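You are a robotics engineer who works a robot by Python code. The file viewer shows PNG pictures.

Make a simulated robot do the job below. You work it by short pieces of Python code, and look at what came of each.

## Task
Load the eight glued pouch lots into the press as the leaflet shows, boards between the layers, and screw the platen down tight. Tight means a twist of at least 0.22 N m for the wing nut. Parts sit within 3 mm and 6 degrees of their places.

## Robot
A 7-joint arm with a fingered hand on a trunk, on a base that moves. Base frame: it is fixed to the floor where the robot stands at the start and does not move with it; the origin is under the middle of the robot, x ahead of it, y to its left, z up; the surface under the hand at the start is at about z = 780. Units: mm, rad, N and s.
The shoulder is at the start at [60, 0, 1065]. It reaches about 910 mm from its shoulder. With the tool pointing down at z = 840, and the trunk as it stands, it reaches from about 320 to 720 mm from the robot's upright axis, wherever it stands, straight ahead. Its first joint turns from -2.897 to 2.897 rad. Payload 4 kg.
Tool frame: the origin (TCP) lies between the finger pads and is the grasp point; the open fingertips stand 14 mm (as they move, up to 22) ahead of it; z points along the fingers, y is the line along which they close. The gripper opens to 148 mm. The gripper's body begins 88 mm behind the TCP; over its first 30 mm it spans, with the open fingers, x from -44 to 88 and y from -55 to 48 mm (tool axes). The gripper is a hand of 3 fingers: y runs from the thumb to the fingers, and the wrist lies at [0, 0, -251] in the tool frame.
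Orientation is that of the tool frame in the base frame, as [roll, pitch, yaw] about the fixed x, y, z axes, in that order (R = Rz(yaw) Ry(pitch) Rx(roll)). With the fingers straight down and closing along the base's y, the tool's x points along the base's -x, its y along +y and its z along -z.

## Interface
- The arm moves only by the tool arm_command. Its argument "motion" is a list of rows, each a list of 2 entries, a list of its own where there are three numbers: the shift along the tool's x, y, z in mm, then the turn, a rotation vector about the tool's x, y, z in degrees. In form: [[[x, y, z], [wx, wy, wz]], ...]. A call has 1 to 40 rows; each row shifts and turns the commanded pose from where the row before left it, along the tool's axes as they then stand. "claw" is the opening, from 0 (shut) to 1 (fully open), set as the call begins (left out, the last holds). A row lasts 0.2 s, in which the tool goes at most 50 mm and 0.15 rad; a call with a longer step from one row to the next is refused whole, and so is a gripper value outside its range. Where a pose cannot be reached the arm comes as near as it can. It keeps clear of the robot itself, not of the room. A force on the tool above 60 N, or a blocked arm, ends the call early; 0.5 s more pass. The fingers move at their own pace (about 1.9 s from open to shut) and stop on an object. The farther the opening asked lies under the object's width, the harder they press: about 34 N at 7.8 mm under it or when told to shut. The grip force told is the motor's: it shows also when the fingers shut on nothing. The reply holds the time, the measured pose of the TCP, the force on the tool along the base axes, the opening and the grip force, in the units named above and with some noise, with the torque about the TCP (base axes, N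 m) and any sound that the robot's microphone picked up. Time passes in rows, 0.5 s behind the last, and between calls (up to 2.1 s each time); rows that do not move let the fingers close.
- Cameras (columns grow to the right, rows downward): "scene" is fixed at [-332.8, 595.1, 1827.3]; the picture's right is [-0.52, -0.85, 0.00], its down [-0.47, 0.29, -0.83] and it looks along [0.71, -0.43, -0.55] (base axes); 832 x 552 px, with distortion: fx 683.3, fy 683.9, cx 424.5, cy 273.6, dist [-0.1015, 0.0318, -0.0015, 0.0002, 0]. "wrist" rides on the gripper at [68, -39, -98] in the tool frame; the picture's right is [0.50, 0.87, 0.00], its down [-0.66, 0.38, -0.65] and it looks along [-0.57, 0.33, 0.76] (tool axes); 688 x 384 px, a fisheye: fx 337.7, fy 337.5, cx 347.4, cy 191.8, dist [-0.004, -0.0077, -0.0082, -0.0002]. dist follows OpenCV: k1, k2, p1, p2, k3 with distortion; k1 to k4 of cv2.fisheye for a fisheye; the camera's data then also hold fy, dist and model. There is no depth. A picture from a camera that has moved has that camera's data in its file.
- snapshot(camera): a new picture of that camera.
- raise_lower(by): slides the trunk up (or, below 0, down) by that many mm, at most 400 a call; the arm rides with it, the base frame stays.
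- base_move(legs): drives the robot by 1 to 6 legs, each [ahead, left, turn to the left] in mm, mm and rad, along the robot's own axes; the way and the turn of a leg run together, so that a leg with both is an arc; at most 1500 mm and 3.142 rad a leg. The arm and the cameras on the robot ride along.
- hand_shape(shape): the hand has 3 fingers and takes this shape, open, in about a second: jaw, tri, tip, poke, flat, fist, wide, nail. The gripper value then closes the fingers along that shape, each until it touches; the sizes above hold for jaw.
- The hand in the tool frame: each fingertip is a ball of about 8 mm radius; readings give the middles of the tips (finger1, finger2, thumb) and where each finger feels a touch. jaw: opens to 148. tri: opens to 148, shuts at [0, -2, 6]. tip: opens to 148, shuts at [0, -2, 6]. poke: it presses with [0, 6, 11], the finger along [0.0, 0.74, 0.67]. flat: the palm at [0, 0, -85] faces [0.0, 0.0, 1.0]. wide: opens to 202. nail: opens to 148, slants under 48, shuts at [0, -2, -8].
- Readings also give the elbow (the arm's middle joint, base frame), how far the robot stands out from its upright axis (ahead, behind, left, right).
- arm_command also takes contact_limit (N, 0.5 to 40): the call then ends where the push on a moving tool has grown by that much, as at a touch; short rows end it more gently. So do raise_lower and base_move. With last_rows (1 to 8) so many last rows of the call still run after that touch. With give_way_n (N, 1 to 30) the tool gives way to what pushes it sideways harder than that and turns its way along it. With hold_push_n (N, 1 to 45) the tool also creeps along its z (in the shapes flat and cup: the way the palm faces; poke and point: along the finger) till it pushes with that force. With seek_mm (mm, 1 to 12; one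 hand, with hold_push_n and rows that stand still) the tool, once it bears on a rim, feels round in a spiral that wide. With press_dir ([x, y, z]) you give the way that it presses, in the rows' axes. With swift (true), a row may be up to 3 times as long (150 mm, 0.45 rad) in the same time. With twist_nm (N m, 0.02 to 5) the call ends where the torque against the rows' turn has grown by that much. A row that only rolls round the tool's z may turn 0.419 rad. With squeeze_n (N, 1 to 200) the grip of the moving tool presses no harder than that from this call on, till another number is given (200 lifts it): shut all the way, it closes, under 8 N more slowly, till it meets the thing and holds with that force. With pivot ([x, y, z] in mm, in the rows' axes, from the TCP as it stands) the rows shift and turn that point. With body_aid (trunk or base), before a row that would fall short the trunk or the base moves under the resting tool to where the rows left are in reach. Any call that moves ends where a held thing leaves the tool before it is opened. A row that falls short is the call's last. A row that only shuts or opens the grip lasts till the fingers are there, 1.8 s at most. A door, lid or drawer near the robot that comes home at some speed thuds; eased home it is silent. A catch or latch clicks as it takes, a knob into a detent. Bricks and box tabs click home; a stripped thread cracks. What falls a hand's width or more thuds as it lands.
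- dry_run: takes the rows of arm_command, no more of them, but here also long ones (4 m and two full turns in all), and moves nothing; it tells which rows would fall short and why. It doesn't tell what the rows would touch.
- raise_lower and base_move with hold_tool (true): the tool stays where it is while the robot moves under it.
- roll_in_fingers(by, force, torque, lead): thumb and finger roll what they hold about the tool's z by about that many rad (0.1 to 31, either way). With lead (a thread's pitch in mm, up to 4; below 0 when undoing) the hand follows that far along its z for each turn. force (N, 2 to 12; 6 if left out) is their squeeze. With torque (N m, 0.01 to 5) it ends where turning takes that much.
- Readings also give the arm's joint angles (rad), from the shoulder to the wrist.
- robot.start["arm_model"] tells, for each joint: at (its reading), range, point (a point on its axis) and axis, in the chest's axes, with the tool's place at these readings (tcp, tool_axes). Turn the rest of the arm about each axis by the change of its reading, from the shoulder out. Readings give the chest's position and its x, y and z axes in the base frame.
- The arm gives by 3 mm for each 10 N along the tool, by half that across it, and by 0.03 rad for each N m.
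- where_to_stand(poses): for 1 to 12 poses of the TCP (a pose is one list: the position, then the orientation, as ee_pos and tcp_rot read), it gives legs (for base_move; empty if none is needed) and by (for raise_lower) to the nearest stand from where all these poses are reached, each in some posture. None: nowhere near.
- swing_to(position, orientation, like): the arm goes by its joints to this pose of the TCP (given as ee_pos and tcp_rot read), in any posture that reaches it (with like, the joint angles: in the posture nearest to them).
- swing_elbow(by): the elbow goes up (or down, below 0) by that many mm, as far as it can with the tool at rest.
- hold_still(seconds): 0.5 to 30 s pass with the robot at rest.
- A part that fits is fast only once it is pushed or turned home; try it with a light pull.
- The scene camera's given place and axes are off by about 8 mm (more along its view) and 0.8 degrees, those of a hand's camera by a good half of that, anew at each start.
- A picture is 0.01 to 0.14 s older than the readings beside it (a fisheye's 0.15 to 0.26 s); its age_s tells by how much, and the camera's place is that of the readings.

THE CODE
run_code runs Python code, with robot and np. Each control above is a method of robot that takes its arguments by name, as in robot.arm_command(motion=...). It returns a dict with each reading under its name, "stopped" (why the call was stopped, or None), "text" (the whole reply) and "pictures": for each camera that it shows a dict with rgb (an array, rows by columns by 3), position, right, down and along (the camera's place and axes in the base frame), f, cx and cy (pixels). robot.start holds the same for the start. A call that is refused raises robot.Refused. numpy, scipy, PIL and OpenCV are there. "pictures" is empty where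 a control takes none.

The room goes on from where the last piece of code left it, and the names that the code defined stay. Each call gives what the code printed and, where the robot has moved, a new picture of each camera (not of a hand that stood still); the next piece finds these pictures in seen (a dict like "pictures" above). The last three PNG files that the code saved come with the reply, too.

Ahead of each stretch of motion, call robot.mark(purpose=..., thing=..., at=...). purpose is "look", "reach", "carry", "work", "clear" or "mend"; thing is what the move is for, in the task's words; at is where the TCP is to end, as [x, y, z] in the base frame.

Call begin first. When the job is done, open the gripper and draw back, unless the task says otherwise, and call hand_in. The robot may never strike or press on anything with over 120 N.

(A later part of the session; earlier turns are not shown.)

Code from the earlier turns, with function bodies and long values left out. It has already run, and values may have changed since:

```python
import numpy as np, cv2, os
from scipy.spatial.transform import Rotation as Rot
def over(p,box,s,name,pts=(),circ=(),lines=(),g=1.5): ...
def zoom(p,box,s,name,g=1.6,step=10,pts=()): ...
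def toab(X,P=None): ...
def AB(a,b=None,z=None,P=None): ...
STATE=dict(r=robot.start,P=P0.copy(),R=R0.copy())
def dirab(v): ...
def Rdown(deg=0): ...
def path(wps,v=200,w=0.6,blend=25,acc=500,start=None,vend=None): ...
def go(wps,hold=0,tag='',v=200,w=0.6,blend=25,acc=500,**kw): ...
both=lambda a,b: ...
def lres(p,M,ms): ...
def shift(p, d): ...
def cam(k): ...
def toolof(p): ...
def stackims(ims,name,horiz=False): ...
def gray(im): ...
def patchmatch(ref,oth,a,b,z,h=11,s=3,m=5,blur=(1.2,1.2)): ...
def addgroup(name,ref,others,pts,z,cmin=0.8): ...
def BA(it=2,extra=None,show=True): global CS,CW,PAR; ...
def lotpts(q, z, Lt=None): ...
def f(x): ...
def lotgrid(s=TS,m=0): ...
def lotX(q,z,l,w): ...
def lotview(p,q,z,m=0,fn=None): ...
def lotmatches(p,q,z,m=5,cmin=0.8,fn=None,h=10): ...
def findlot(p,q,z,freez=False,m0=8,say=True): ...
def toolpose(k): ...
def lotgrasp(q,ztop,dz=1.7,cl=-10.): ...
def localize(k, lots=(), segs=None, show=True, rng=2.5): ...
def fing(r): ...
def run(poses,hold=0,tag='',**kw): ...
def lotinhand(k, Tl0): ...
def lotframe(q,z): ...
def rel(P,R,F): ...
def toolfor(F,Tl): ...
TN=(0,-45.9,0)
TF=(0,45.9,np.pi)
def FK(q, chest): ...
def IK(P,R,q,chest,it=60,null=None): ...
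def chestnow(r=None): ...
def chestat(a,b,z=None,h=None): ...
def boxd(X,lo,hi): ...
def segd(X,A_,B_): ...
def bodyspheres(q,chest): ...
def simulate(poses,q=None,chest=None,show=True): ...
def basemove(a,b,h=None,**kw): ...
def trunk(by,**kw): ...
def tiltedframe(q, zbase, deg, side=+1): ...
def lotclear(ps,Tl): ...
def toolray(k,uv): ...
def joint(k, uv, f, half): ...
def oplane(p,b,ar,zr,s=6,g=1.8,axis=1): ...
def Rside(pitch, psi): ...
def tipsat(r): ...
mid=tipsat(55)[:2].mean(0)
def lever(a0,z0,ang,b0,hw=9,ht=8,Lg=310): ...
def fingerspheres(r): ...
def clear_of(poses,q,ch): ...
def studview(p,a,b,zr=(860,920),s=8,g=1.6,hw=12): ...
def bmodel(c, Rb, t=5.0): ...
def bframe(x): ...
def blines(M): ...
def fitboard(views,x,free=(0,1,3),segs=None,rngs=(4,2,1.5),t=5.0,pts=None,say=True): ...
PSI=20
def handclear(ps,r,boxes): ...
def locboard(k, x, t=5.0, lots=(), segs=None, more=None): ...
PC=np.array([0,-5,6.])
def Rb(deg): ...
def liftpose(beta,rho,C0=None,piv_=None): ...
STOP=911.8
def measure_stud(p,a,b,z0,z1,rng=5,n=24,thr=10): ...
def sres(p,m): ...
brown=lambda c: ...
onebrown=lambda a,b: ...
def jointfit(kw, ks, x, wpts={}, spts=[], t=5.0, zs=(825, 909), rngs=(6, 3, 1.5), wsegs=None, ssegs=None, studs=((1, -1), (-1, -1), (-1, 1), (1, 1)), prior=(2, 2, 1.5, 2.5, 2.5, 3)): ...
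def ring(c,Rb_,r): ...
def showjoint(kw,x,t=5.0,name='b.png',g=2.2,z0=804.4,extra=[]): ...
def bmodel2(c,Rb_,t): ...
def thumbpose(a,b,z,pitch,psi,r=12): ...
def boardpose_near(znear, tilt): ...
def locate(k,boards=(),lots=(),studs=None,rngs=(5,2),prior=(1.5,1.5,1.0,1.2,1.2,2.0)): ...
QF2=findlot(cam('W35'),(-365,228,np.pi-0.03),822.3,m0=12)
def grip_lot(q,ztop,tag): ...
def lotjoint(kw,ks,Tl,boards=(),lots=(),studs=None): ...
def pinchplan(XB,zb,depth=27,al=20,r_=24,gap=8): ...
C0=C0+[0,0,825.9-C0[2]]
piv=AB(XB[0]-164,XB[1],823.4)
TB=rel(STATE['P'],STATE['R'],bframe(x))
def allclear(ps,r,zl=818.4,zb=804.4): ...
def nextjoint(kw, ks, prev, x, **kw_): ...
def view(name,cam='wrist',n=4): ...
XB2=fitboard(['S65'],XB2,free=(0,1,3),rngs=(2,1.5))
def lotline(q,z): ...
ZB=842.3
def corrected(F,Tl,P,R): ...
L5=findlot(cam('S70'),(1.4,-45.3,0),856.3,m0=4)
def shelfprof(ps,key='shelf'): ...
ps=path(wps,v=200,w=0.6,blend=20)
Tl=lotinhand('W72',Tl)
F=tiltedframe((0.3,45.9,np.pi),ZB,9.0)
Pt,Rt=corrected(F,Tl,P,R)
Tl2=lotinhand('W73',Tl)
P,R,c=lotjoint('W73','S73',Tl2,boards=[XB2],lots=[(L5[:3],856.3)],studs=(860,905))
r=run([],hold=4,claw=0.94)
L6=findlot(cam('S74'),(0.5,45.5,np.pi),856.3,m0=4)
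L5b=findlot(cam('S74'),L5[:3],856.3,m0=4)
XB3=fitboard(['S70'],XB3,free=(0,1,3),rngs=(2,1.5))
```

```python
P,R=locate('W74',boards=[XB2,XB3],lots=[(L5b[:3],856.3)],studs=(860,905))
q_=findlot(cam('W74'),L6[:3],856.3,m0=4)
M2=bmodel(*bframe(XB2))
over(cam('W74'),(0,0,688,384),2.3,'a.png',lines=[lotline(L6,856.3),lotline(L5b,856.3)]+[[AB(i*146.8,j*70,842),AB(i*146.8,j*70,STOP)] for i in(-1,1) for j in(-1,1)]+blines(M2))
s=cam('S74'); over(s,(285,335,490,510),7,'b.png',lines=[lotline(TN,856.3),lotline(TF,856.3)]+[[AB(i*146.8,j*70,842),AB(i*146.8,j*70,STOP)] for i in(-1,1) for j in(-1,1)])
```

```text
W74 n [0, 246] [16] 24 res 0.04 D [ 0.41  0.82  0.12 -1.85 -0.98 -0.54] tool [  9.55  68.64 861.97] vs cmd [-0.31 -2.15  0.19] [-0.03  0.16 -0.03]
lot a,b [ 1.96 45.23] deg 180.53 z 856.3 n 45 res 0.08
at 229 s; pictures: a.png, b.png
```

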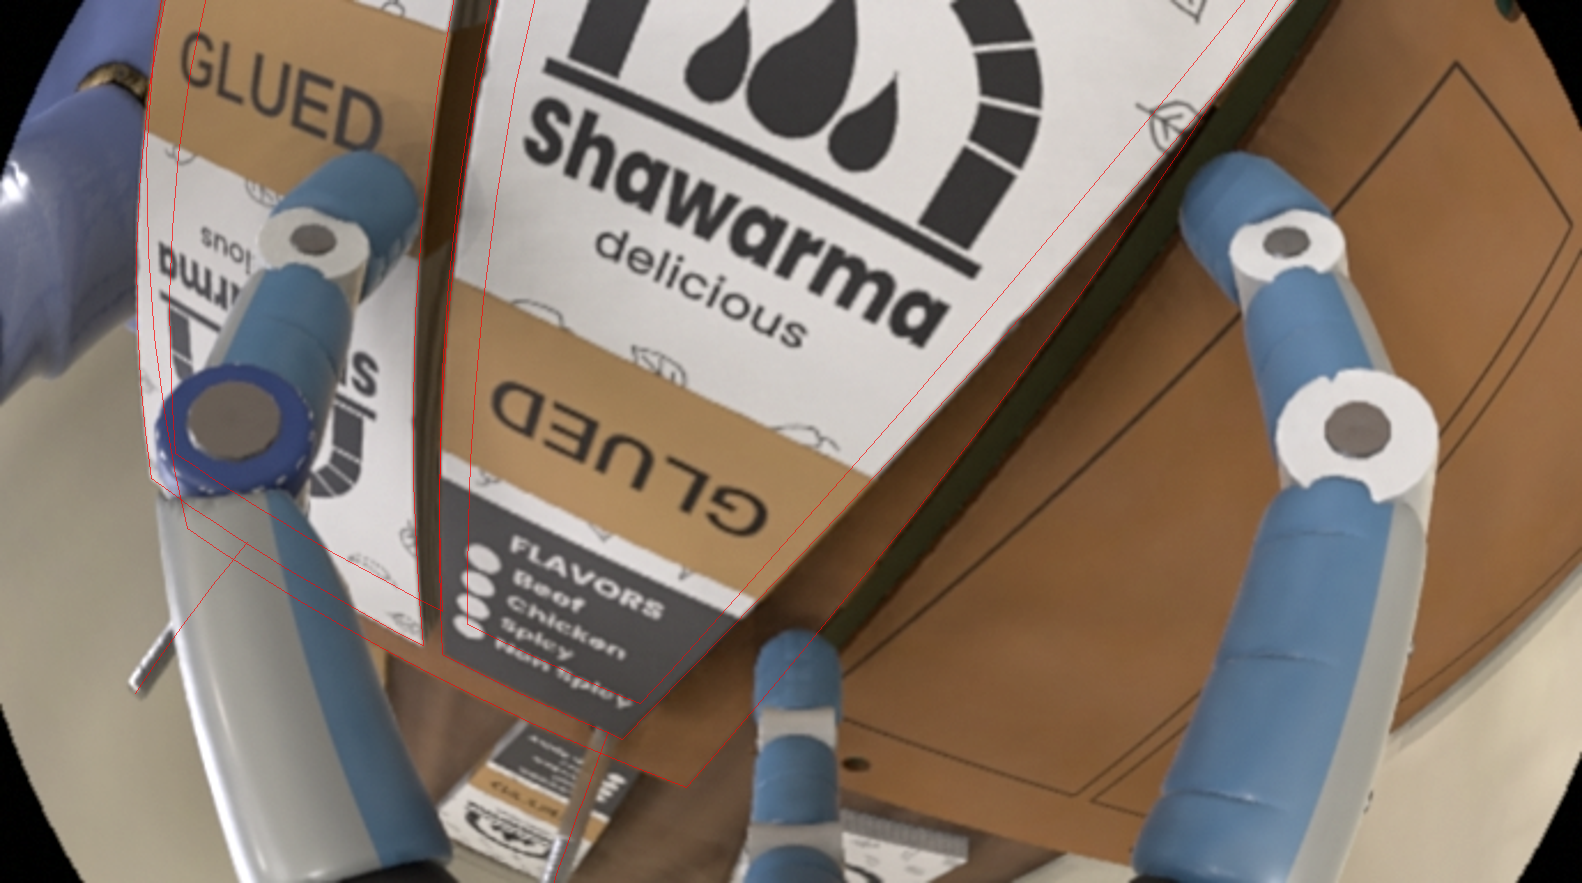

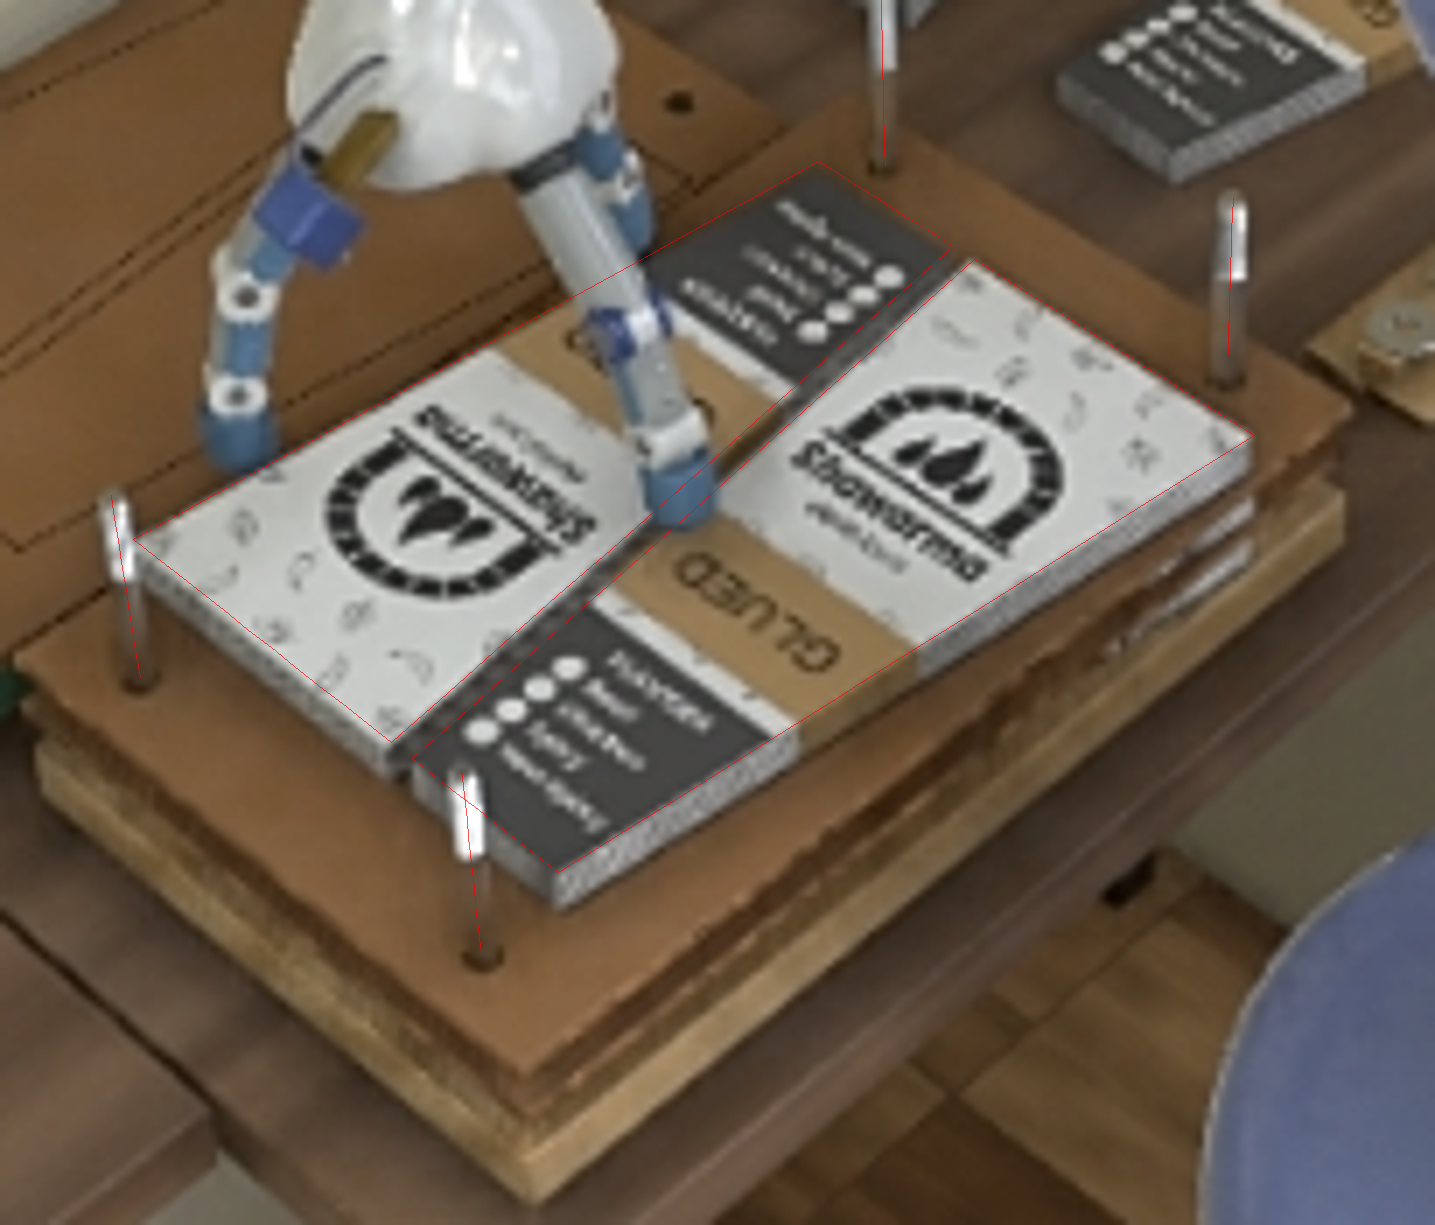

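```python
Rr=Rside(-95,0); zb3=818.4
Pr0=AB(XB3[0]-174.5,XB3[1],zb3+9.8)-Rr@mid; Pr1=AB(-109,XB3[1]-2,zb3+9.8)-Rr@mid
print(toab(Pr0),toab(Pr1))
P0,R0=STATE['P'].copy(),STATE['R'].copy(); t=toab(P0)
wps=[(P0+[0,0,10],R0),(AB(0,130,871),R0),(AB(-15,195,866),Rot.from_rotvec([0,0,0.2]).as_matrix()@Rdown(0)),(AB(-80,220,855),Rside(-92,40)),(Pr0+[0,0,16],Rr)]
ps=path(wps,v=170,w=0.65,blend=10)
allclear(ps[1:],77,zl=856.3,zb=842.3); simulate(ps); print(shelfprof(ps))
B={'layer':((-121,-101,842),(125,101,856.3)),'b2':((-164,-104,830),(165,104,842.3)),'b3':((-156,121,800),(172,328,823.4)),'wall':((-600,329,700),(600,400,1500))}
for i,p_ in enumerate(ps): print(i,toab(p_[0]).round(),{k:float(v[0]) for k,v in handclear([p_],77,B).items()})
```

```text
[-139.87  224.53  836.57] [-82.13 222.53 836.57]
min studs/board/lots/table [77. 13.  1. 55.]
ik err 0.2 limit gap 0.48 {'shelf': (13, 2, 21), 'wall': (14, 19, 29)} q [-0.76  0.73 -0.92  1.21  0.64  1.49  1.21] elbow [ -69.  -87. 1108.]
[17. 15. 13. 14. 15. 15. 16. 17. 19. 21. 22. 24. 26. 27. 27. 27. 28. 28. 29. 29.]
0 [  9.  74. 870.] {'layer': -3.6, 'b2': 6.9, 'b3': 26.2, 'wall': 188.8}
1 [  5. 102. 871.] {'layer': 12.9, 'b2': 25.1, 'b3': 27.3, 'wall': 161.5}
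2 [ -1. 134. 871.] {'layer': 11.4, 'b2': 25.4, 'b3': 26.9, 'wall': 130.9}
3 [ -7. 159. 869.] {'layer': 4.7, 'b2': 18.7, 'b3': 27.1, 'wall': 111.9}
4 [-13. 185. 867.] {'layer': 1.5, 'b2': 12.4, 'b3': 27.7, 'wall': 87.5}
5 [-20. 197. 865.] {'layer': 11.1, 'b2': 15.2, 'b3': 27.1, 'wall': 77.3}
6 [-27. 200. 864.] {'layer': 13.3, 'b2': 16.2, 'b3': 25.6, 'wall': 80.5}
7 [-35. 203. 863.] {'layer': 16.9, 'b2': 18.5, 'b3': 24.0, 'wall': 70.8}
8 [-43. 206. 861.] {'layer': 21.8, 'b2': 22.2, 'b3': 22.5, 'wall': 60.4}
9 [-51. 209. 860.] {'layer': 27.9, 'b2': 27.4, 'b3': 21.0, 'wall': 50.9}
10 [-58. 212. 859.] {'layer': 35.2, 'b2': 34.0, 'b3': 19.6, 'wall': 42.5}
11 [-66. 215. 857.] {'layer': 43.6, 'b2': 41.9, 'b3': 18.1, 'wall': 35.1}
12 [-74. 218. 856.] {'layer': 53.0, 'b2': 50.9, 'b3': 16.8, 'wall': 28.8}
13 [-83. 220. 855.] {'layer': 62.8, 'b2': 60.5, 'b3': 15.5, 'wall': 24.3}
14 [-93. 221. 854.] {'layer': 71.7, 'b2': 69.4, 'b3': 15.0, 'wall': 22.6}
15 [-104.  222.  854.] {'layer': 79.0, 'b2': 63.7, 'b3': 14.3, 'wall': 22.2}
16 [-115.  223.  854.] {'layer': 76.1, 'b2': 57.3, 'b3': 13.4, 'wall': 23.1}
17 [-126.  224.  853.] {'layer': 73.7, 'b2': 52.1, 'b3': 12.5, 'wall': 22.1}
18 [-136.  224.  853.] {'layer': 72.2, 'b2': 48.3, 'b3': 16.6, 'wall': 16.4}
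19 [-140.  225.  853.] {'layer': 71.8, 'b2': 47.1, 'b3': 20.9, 'wall': 14.5}
at 229 s; pictures: none, as the robot has not moved
```

```python
wps=[(P0+[0,0,11],R0),(AB(0,150,871),R0),(AB(-15,200,866),Rot.from_rotvec([0,0,0.2]).as_matrix()@Rdown(0)),(AB(-80,220,855),Rside(-92,40)),(Pr0+[0,0,16],Rr)]
ps=path(wps,v=150,w=0.65,blend=8)
print([float(handclear([p_],77,B)['layer'][0]) for p_ in ps[:8]],shelfprof(ps))
robot.mark(purpose='reach',thing='board 3',at=list(Pr0))
r=run(ps[:5]); r=run(ps[5:],hold=3,claw=0.635)
view('W75'); P,R=locate('W75',boards=[XB3],lots=[(QF2[:3],794.3)])
over(cam('W75'),(0,0,688,384),2.3,'a.png',lines=blines(bmodel(*bframe(XB3))))
```

```text
[-4.3, 13.7, 13.0, 11.0, 4.3, 8.8, 15.7, 17.5] [16. 14. 13. 15. 14. 15. 15. 17. 18. 20. 21. 23. 24. 26. 27. 27. 27. 28. 28. 29. 29.]
 t 230.7 stop None | abz [ -7.93 172.11 869.  ] err [-1.45 -1.21  0.38] [-0.26  0.15  0.09] | F [0.9, 0.1, -0.8] T [0.0, -0.02, 0.01] | w 138.2 0.1
    tips [[66.4, 39.1, 5.9], [-66.9, 39.0, 6.0], [-0.4, -76.0, 6.6]] []
 t 234.5 stop None | abz [-140.53  223.97  852.8 ] err [-0.36 -0.78  0.23] [-0.22 -0.    0.31] | F [-0.2, 0.2, -0.1] T [-0.03, 0.0, 0.04] | w 93.4 0.1
    tips [[48.2, 26.6, 6.3], [-47.8, 26.8, 6.6], [0.2, -54.6, 5.7]] ['mean force: [0.25, -0.13, 0.23]']
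W75 n [237] [9] 0 res 0.03 D [ 2.18  0.03 -0.75 -0.56  0.35 -0.16] tool [-141.35  224.6   853.04] vs cmd [-1.48  0.07  0.46] [-0.24  0.02  0.29]
at 235 s; pictures: scene, wrist, a.png
```

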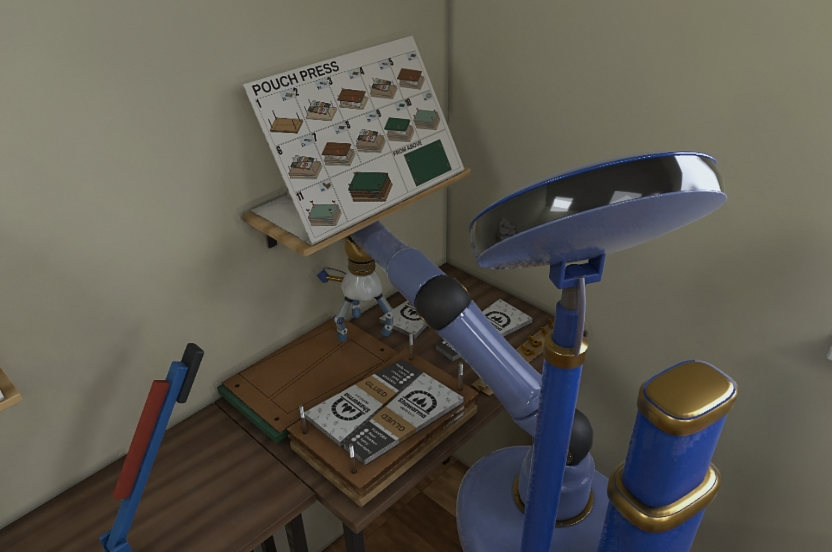

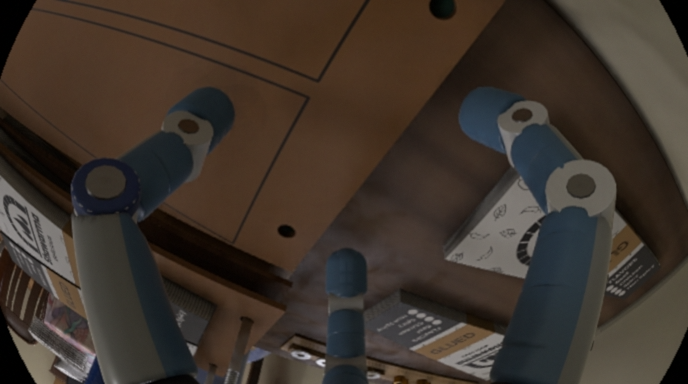

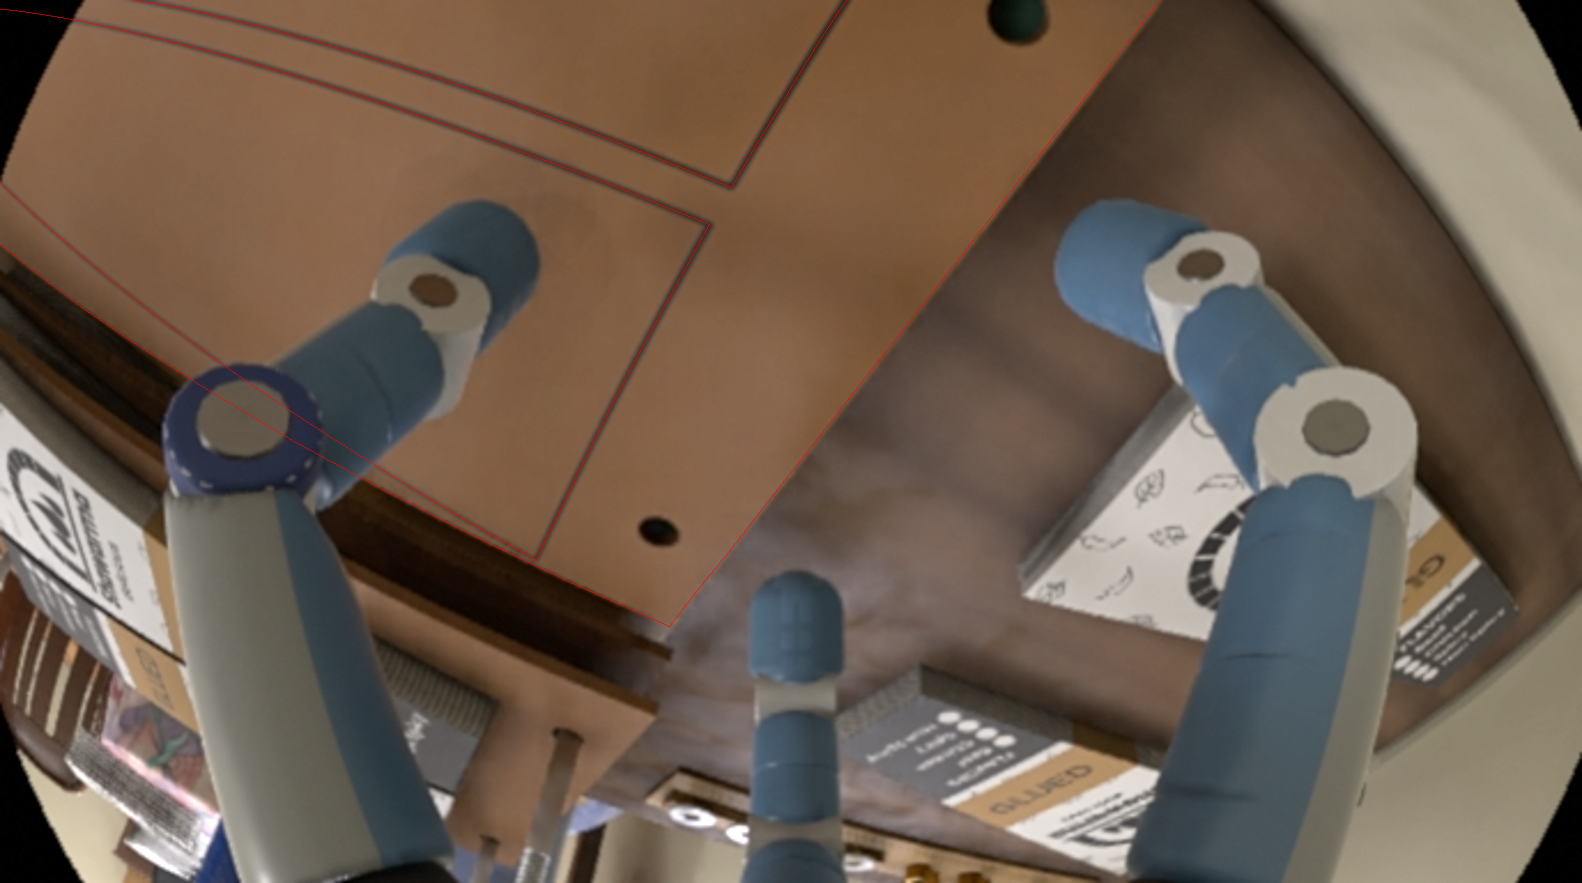

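```python
r=go([(Pr0,Rr)],v=25,acc=150,contact_limit=3)
if not r['stopped']:
    robot.mark(purpose='work',thing='board 3: slide it out over the platen edge',at=list(Pr1))
    r=go([(Pr1,Rr)],v=25,acc=150,contact_limit=5,hold=1)
view('S76','scene')
XB3b=fitboard(['S76'],[60,223,823.4,0,0,0],free=(0,1,3),rngs=(6,3,1.5))
```

```text
t 235.8 stop None | abz [-139.66  224.94  836.5 ] err [ 0.34  0.32 -0.07] [-0.14  0.14  0.31] | F [0.8, 1.0, -0.3] T [-0.02, -0.01, -0.04] | w 93.4 0.1
    tips [[48.2, 26.6, 6.3], [-47.8, 26.8, 6.6], [0.2, -54.6, 5.7]] []
 t 238.8 stop None | abz [-83.77 220.56 837.6 ] err [-1.46 -2.11  1.03] [-0.24 -0.13  0.31] | F [0.8, -1.5, 1.3] T [-0.04, -0.01, -0.04] | w 95.4 0.1
    tips [[46.9, 27.0, 6.7], [-47.8, 26.8, 6.6], [0.2, -54.6, 5.7]] ['touch: [[48.8, 24.7, 14.5], [-48.6, 25.0, 13.5], -]']
board [ 57.28 223.05 823.4   -0.1    0.     0.  ] n [159] res 0.03
at 239 s; pictures: scene, wrist
```

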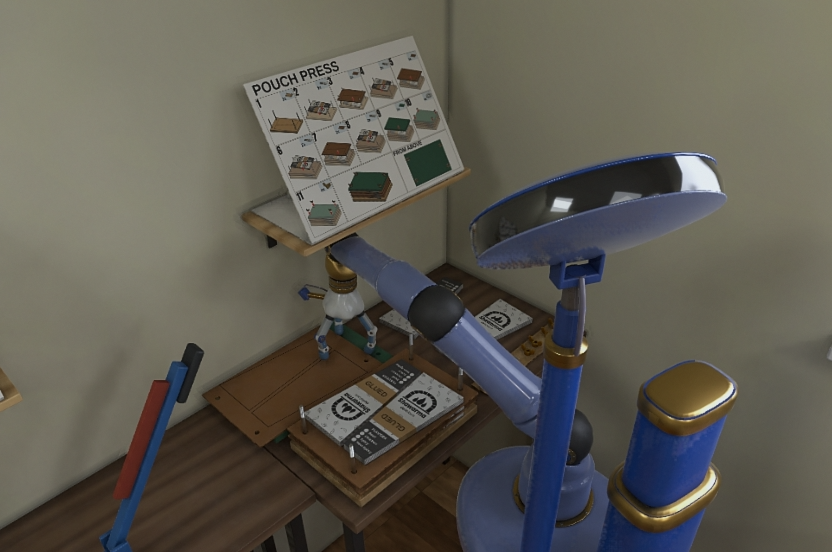

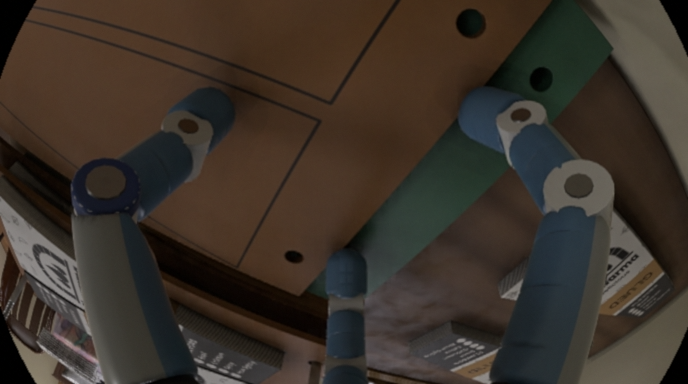

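```python
view('W76'); locate('W76',boards=[XB3b])
P0=STATE['P'].copy()
r=run([(P0+dirab([3,0,0]),Rr),(P0+dirab([3,0,0]),Rr),(P0+dirab([1,0,8]),Rr),(P0+dirab([1,0,20]),Rr)])
robot.mark(purpose='reach',thing='left end of board 3',at=list(AB(205,222,815)))
r=basemove(30,-400)
view('S77','scene')
XB3c=fitboard(['S77'],XB3b+[3,0,0,0,0,0],free=(0,1,3),rngs=(4,2,1.5))
Pa,Pk,Rk=pinchplan(XB3c,zb3,al=21,gap=6.5); print(toab(Pa),toab(Pk),PSI)
wps=[(Pa+dirab([-75,14,43]),Rside(-32,PSI)),(Pa+dirab([-12,5,37]),Rk),(Pa+dirab([0,0,22]),Rk),(Pa,Rk)]
ps=path(wps,v=150,w=0.65,blend=8); simulate(ps)
B={'layer':((-121,-101,842),(125,101,856.3)),'b2':((-164,-104,780),(165,104,842.3)),'b3':((XB3c[0]-164,119,818.4),(XB3c[0]+164,327,823.4)),'platen':((-144,121,800),(184,328,818.4)),'wall':((-600,329,700),(600,400,1500)),'table':((-600,-100,700),(600,400,780))}
for i,p_ in enumerate(ps): print(i,toab(p_[0]).round(),{k:float(v[0]) for k,v in handclear([p_],24,B).items()})
print(handclear([(Pk,Rk)],24,B))
```

```text
W76 n [227] [] 0 res 0.02 D [ 1.06 -0.67  0.53 -2.23 -0.13  2.43] tool [-84.08 222.29 837.28] vs cmd [-1.95 -0.23  0.7 ] [-0.31 -0.07  0.38]
 t 240.1 stop None | abz [-82.53 221.32 857.  ] err [-0.79 -1.67  0.43] [-0.19  0.12  0.37] | F [0.3, 0.3, 0.1] T [0.02, -0.04, 0.01] | w 94.7 0.0
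    tips [[48.0, 27.2, 6.0], [-48.4, 27.8, 6.2], [0.2, -54.6, 5.7]] []
base t 241.9 stop None | abz [ 88.88 186.3  856.  ] err [-80.19 154.23  -0.57] [-0.19  0.12  0.48] | F [-0.3, 0.2, 0.2] T [-0.01, 0.0, -0.02] | w 94.7 0.0
   robot (array([  25.73, -404.13]), np.float64(-0.25654468465348823)) [639.0, 316.0, 325.0, 321.0]
board [ 60.74 222.63 823.4   -0.14   0.     0.  ] n [108] res 0.03
[235.92 217.66 828.46] [194.92 223.66 828.46] 20
ik err 0.1 limit gap 0.28 {'shelf': (30, 0, 24), 'wall': (49, 4, 29), 'table': (29, 13, 29), 'lever': (25, 11, 21), 'sealer': (24, 13, 24)} q [-1.23  1.41 -1.2   0.5  -0.03  1.71  1.65] elbow [ 270. -130.  913.]
0 [ 92. 188. 857.] {'layer': 46.5, 'b2': 50.2, 'b3': 18.2, 'platen': 23.2, 'wall': 52.1, 'table': 61.6}
1 [ 99. 193. 858.] {'layer': 52.5, 'b2': 56.1, 'b3': 18.6, 'platen': 23.6, 'wall': 51.0, 'table': 62.0}
2 [107. 198. 860.] {'layer': 58.6, 'b2': 62.3, 'b3': 17.5, 'platen': 22.5, 'wall': 50.2, 'table': 60.9}
3 [115. 203. 862.] {'layer': 64.4, 'b2': 68.4, 'b3': 16.6, 'platen': 21.6, 'wall': 49.7, 'table': 60.0}
4 [123. 208. 863.] {'layer': 69.9, 'b2': 74.3, 'b3': 15.9, 'platen': 20.9, 'wall': 49.5, 'table': 59.3}
5 [131. 213. 865.] {'layer': 74.6, 'b2': 80.1, 'b3': 15.4, 'platen': 20.4, 'wall': 49.4, 'table': 58.8}
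6 [139. 218. 867.] {'layer': 79.2, 'b2': 85.7, 'b3': 15.1, 'platen': 20.1, 'wall': 49.4, 'table': 58.5}
7 [147. 223. 869.] {'layer': 84.8, 'b2': 89.9, 'b3': 15.2, 'platen': 20.2, 'wall': 49.4, 'table': 58.6}
8 [155. 228. 870.] {'layer': 91.3, 'b2': 93.0, 'b3': 15.6, 'platen': 20.6, 'wall': 49.4, 'table': 59.0}
9 [169. 230. 871.] {'layer': 98.4, 'b2': 93.4, 'b3': 12.0, 'platen': 19.3, 'wall': 50.6, 'table': 54.8}
10 [198. 226. 868.] {'layer': 110.6, 'b2': 94.7, 'b3': 8.1, 'platen': 23.0, 'wall': 55.0, 'table': 46.5}
11 [225. 222. 863.] {'layer': 124.2, 'b2': 101.1, 'b3': 6.5, 'platen': 39.9, 'wall': 59.6, 'table': 36.4}
12 [236. 218. 840.] {'layer': 126.6, 'b2': 97.3, 'b3': 5.8, 'platen': 38.3, 'wall': 63.8, 'table': 13.6}
13 [236. 218. 828.] {'layer': 126.4, 'b2': 94.6, 'b3': 5.6, 'platen': 31.8, 'wall': 63.8, 'table': 2.2}
{'layer': (np.float64(96.7), 0, 10), 'b2': (np.float64(71.0), 0, 10), 'b3': (np.float64(5.6), 0, 0), 'platen': (np.float64(5.2), 0, 12), 'wall': (np.float64(57.8), 0, 18), 'table': (np.float64(2.2), 0, 16)}
at 242 s; pictures: scene, wrist
```

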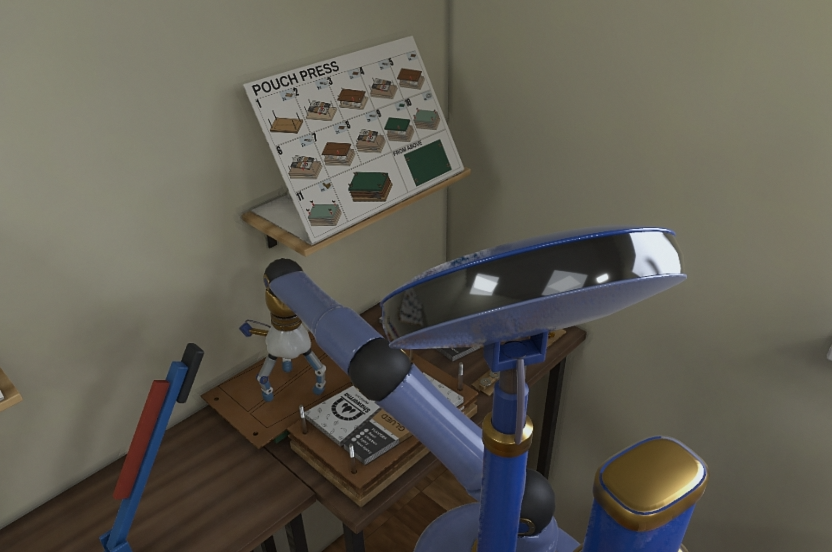

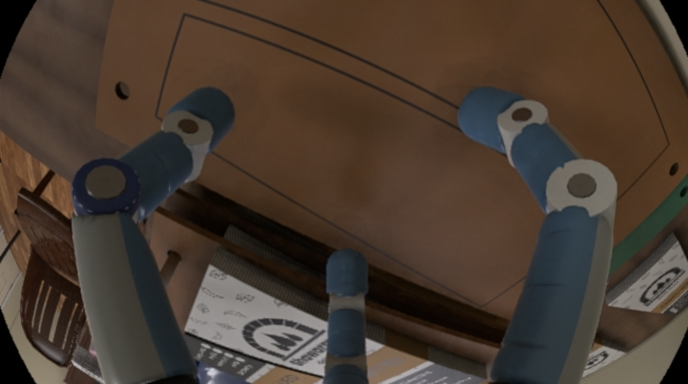

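```python
Pa,Pk,Rk=pinchplan(XB3c,zb3,al=25,gap=5.8); print(toab(Pa),toab(Pk))
wps=[(Pa+dirab([-75,14,43]),Rside(-34,PSI)),(Pa+dirab([-12,5,37]),Rk),(Pa+dirab([1,0,22]),Rk),(Pa+dirab([1,0,0]),Rk)]
ps=path(wps,v=130,w=0.62,blend=8); simulate(ps)
print(handclear(ps,24,B)); print(handclear([(Pk,Rk)],24,B))
robot.mark(purpose='reach',thing='left end of board 3',at=list(Pk))
r=run(ps,hold=3,claw=0.216)
view('W78')
over(cam('W78'),(0,0,688,384),2.3,'a.png',lines=blines(bmodel(*bframe(XB3c))),g=2)
```

```text
[234.32 218.24 828.89] [193.32 224.24 828.89]
ik err 0.1 limit gap 0.3 {'shelf': (30, 0, 24), 'wall': (49, 9, 29), 'table': (37, 14, 29), 'lever': (23, 12, 21), 'sealer': (37, 14, 24)} q [-1.23  1.37 -1.18  0.53  0.01  1.69  1.64] elbow [ 269. -130.  924.]
{'layer': (np.float64(46.7), 0, 9), 'b2': (np.float64(50.4), 0, 8), 'b3': (np.float64(5.3), 14, 6), 'platen': (np.float64(19.5), 10, 12), 'wall': (np.float64(48.6), 8, 18), 'table': (np.float64(6.9), 14, 16)}
{'layer': (np.float64(94.7), 0, 10), 'b2': (np.float64(70.9), 0, 10), 'b3': (np.float64(5.3), 0, 12), 'platen': (np.float64(5.2), 0, 12), 'wall': (np.float64(57.2), 0, 18), 'table': (np.float64(6.9), 0, 16)}
 t 245.6 stop None | abz [235.62 218.85 827.3 ] err [ 0.51  0.45 -1.59] [-0.08 -0.2  -0.04] | F [0.3, -0.4, -0.5] T [0.03, -0.01, -0.01] | w 32.3 0.0
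    tips [[20.7, 11.6, 5.0], [-21.7, 12.0, 6.1], [0.5, -24.0, 5.6]] ['mean force: [0.17, 0.17, 0.17]']
at 246 s; pictures: scene, wrist, a.png
```

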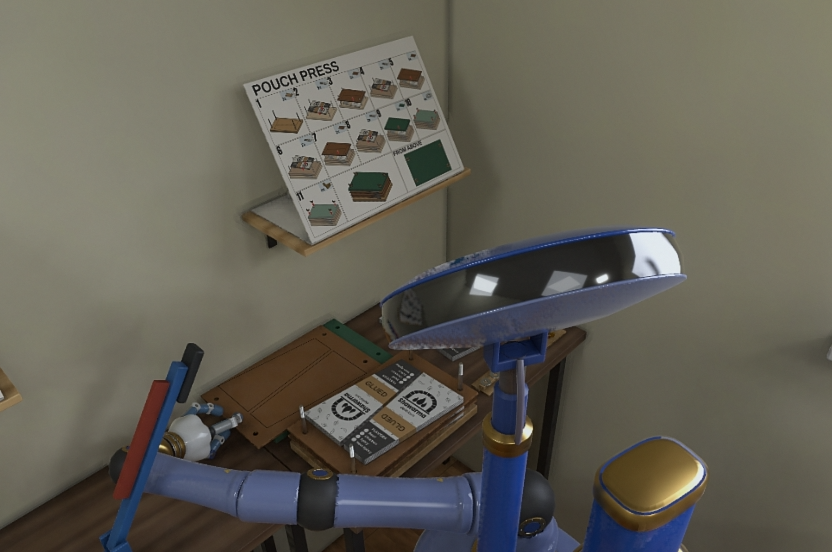

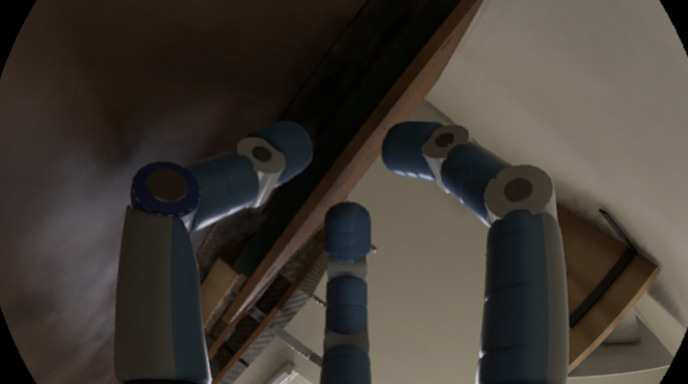

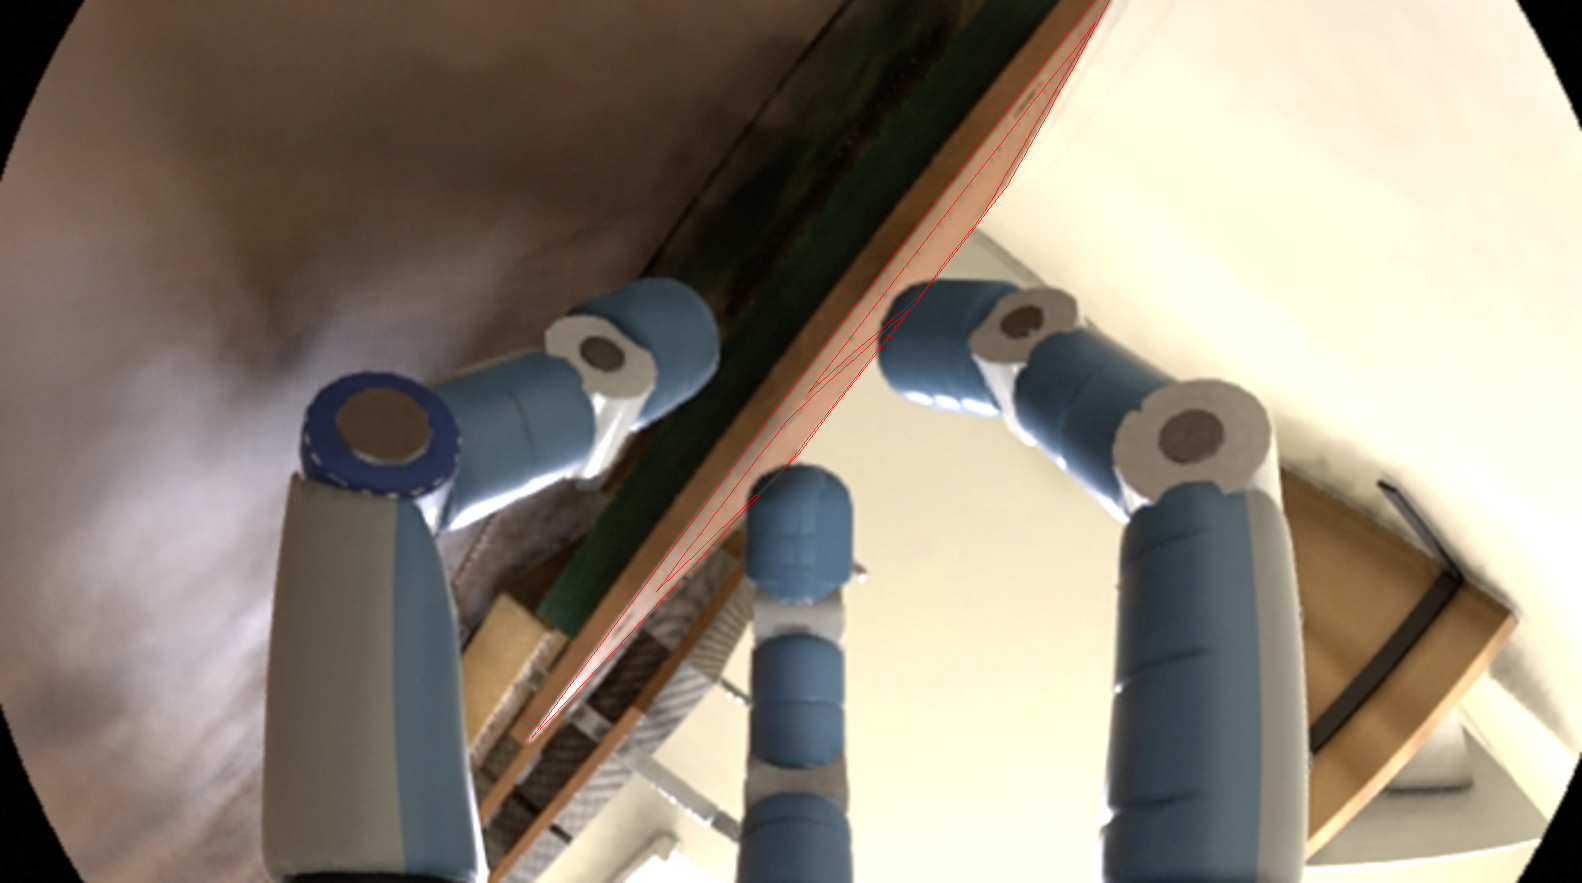

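```python
print(toab(C0),toab(piv))
r=go([(Pk+[0,0,0.8],Rk)],v=25,acc=200,contact_limit=3)
if not r['stopped']:
    r=run([],hold=5,claw=0.0,squeeze_n=14)
print(r['text'])
```

```text
[191.18 225.85 825.9 ] [-103.42  223.52  823.4 ]
 t 247.8 stop None | abz [194.08 225.74 830.1 ] err [1.24 1.13 0.41] [-0.1  -0.07 -0.09] | F [-0.9, 0.0, -0.2] T [0.03, -0.03, -0.01] | w 32.3 0.1
    tips [[20.7, 11.6, 5.0], [-21.7, 12.0, 6.1], [0.5, -24.0, 5.6]] []
 t 250.2 stop None | abz [194.34 225.92 830.5 ] err [1.34 1.43 0.81] [-0.33 -0.24 -0.03] | F [-0.3, 1.0, 0.0] T [-0.12, -0.13, -0.02] | w 7.3 13.9
    tips [[6.6, 4.0, 4.6], [-4.6, 3.9, 5.1], [0.2, -15.8, 5.9]] ['mean force: [-0.08, 0.75, -0.33]', 'touch: [-, -, [-0.9, -13.0, 5.7]]']
clock: 250.2
ee_pos: [714.7, 409.2, 830.5]
tcp_rot: [2.0, 0.0, 0.618]
wrist_force: [-0.3, 1.0, 0.0]
mean force: [-0.08, 0.75, -0.33]
wrist_torque: [-0.12, -0.13, -0.02]
width: 7.3
gripper_force: 13.9
shape: jaw
fingertips: [[6.6, 4.0, 4.6], [-4.6, 3.9, 5.1], [0.2, -15.8, 5.9]]
touch: [-, -, [-0.9, -13.0, 5.7]]
joint angles: [-1.311, 1.306, -1.197, 0.819, -0.023, 1.492, 1.623]
elbow: [327.5, 395.0, 944.7]
joints allow a turn about the tool's z of: [1.571, -4.887]
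trunk travel left (down, up): [-305.0, 285.0]
robot x, y, heading: [152.4, 78.7, 0.013]
stands out: [593.0, 316.0, 570.0, 321.0]
chest position: [152.4, 82.8, 868.5]
chest axes: [[1.0, 0.0088, 0.0], [-0.0088, 1.0, -0.0004], [0.0, 0.0004, 1.0]]
at 250 s; pictures: scene, wrist
```

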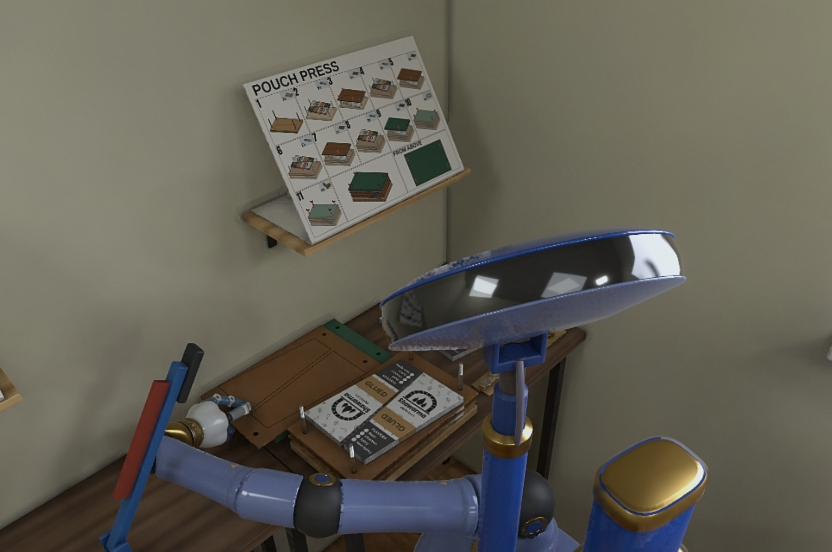

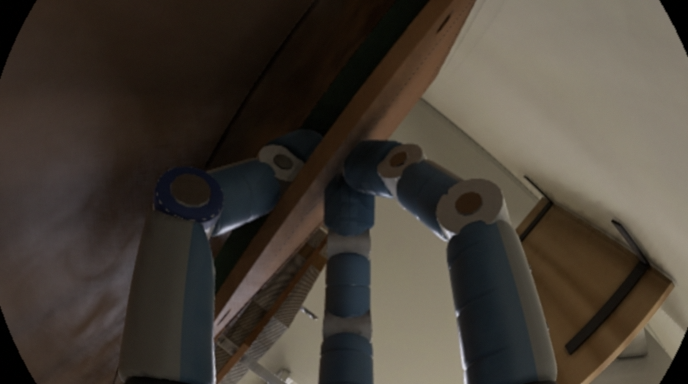

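```python
C0=STATE['P']+STATE['R']@PC; piv=AB(XB3c[0]-164,XB3c[1],zb3); print(toab(C0))
wps=[liftpose(b_,r_,C0,piv) for b_,r_ in[(2.5,-19),(5.5,-7.5),(8.8,5),(12.3,20)]]
for w_ in wps: print(toab(w_[0]),np.degrees(np.arcsin(w_[1][2,2])).round(1))
ps=path(wps,v=80,w=0.4,blend=8); simulate(ps); print(shelfprof(ps,'table'),shelfprof(ps,'sealer'),shelfprof(ps,'lever')); print(handclear(ps,12,{k:B[k] for k in('table','platen','wall')}))
```

```text
[190.19 225.38 822.62]
[193.24 224.   842.26] -21.3
[192.84 223.57 856.92] -12.7
[191.37 223.19 872.79] -3.3
[188.74 222.87 889.09] 8.4
ik err 0.0 limit gap 0.46 {'wall': (49, 7, 29), 'table': (34, 7, 24), 'lever': (49, 1, 21), 'sealer': (47, 4, 24)} q [-1.34  1.53 -1.41  0.8  -0.29  1.55  1.73] elbow [ 294. -156.  875.]
[43. 44. 44. 44. 43. 42. 41. 34.] [68. 59. 52. 48. 47. 47. 49. 52.] [49. 49. 51. 55. 60. 67. 75. 82.]
{'table': (np.float64(17.1), 0, 16), 'platen': (np.float64(2.9), 0, 12), 'wall': (np.float64(48.7), 7, 18)}
at 250 s; pictures: none, as the robot has not moved
```

```python
robot.mark(purpose='carry',thing='board 3',at=list(wps[-1][0]))
r=run(ps,hold=2)
view('S79','scene'); view('W79')
c0=toab(piv+Rb(12.3)@(AB(XB3c[0],XB3c[1],823.4)-piv)); print(c0)
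x=fitboard(['S79'],[c0[0],c0[1],c0[2],0,12.3,0],free=(0,1,3,4,5),rngs=(8,5,3,1.5))
over(cam('S79'),(160,290,420,470),5,'a.png',lines=blines(bmodel(*bframe(x))))
```

```text
t 252.4 stop None | abz [190.71 223.67 888.9 ] err [ 0.25  2.11 -0.19] [ 0.08 -0.09 -0.01] | F [2.1, 0.4, -1.6] T [0.19, 0.13, -0.02] | w 7.6 14.2
    tips [[6.6, 4.0, 4.6], [-4.6, 1.8, 5.3], [0.0, -13.8, 4.7]] ['mean force: [-0.11, -0.14, -1.66]', 'touch: [[25.6, 7.2, -19.3], [-34.1, 11.5, -42.3], [0.1, -8.3, 5.6]]']
[ 55.91 222.63 858.22]
board [ 53.73 225.33 858.22   0.61  11.07   3.77] n [162] res 0.05
at 252 s; pictures: scene, wrist, a.png
```

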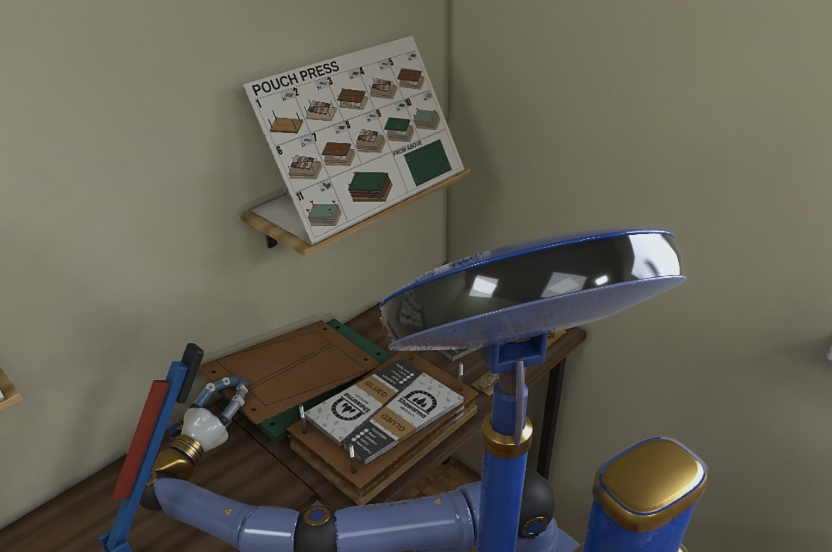

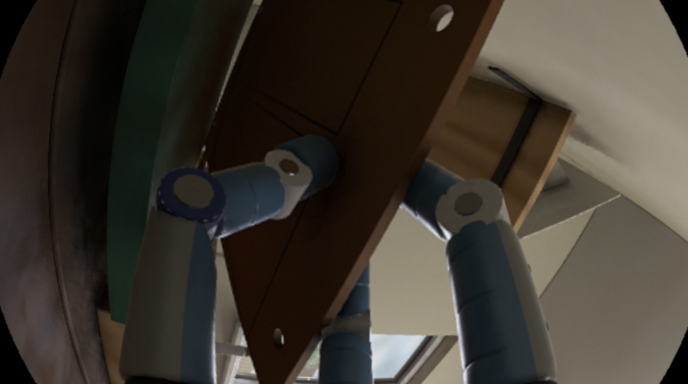

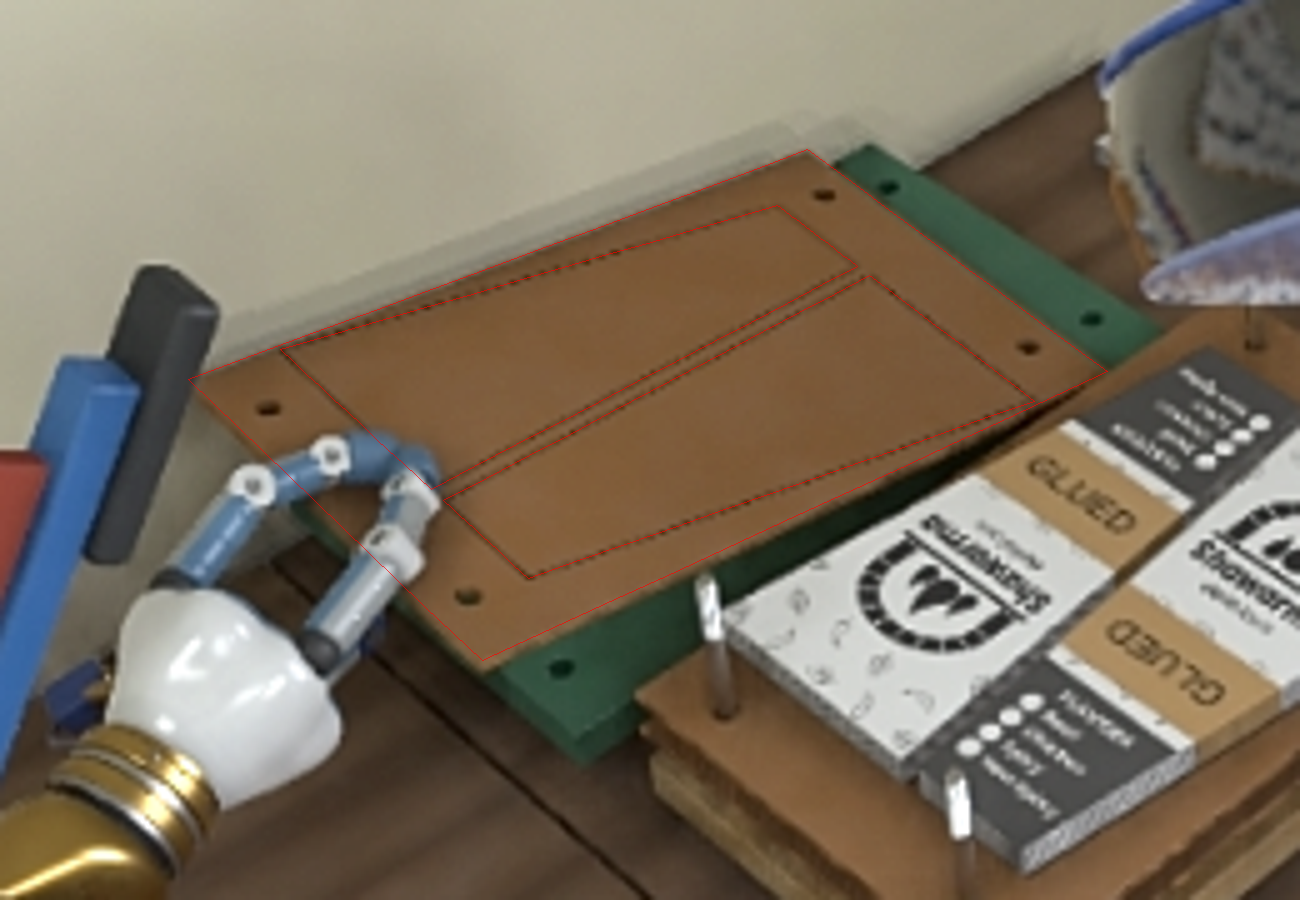

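```python
x[2]=861.7; x=fitboard(['S79'],x,free=(0,1,3,4,5),rngs=(5,3,1.5))
M=bmodel(*bframe(x)); print({k:toab(M[k]).round(1) for k in('uNR','uFR','uNL','uFL')})
TBold=TB
TB=rel(STATE['P'],STATE['R'],bframe(x)); print(TB)
W=[[56,219,890,.3,5.5,2],[56,205,930,0,-.8,-1.1],[56,150,931,0,-.8,-1.1]]
wps=[toolfor(bframe(w_),TB) for w_ in W]
for w_ in wps: print(toab(w_[0]),np.degrees(np.arcsin(w_[1][2,2])).round(1))
ps=path(wps[:2],v=90,w=0.3,blend=10,acc=200); simulate(ps); print(shelfprof(ps,'table'))
```

```text
board [ 55.86 221.88 861.7    0.45  11.27   3.71] n [161] res 0.05
{'uNR': array([-103.2,  120. ,  818.2]), 'uFR': array([-104.8,  326. ,  831.5]), 'uNL': array([218.5, 118.4, 882.1]), 'uFL': array([216.9, 324.4, 895.4])}
(array([-47.33, -42.04, 120.01]), array([[ 0.34,  0.94, -0.05],
       [ 0.3 , -0.05,  0.95],
       [-0.89,  0.34,  0.3 ]]))
[190.95 220.92 903.9 ] 13.3
[191.66 206.68 928.93] 18.1
[191.66 151.68 929.93] 18.1
ik err 0.2 limit gap 0.46 {'wall': (49, 0, 29), 'table': (29, 2, 24), 'sealer': (52, 1, 24)} q [-1.46  1.54 -1.45  1.   -0.42  1.44  1.62] elbow [ 314. -188.  874.]
[33. 31. 29. 31. 32. 33.]
at 252 s; pictures: none, as the robot has not moved
```

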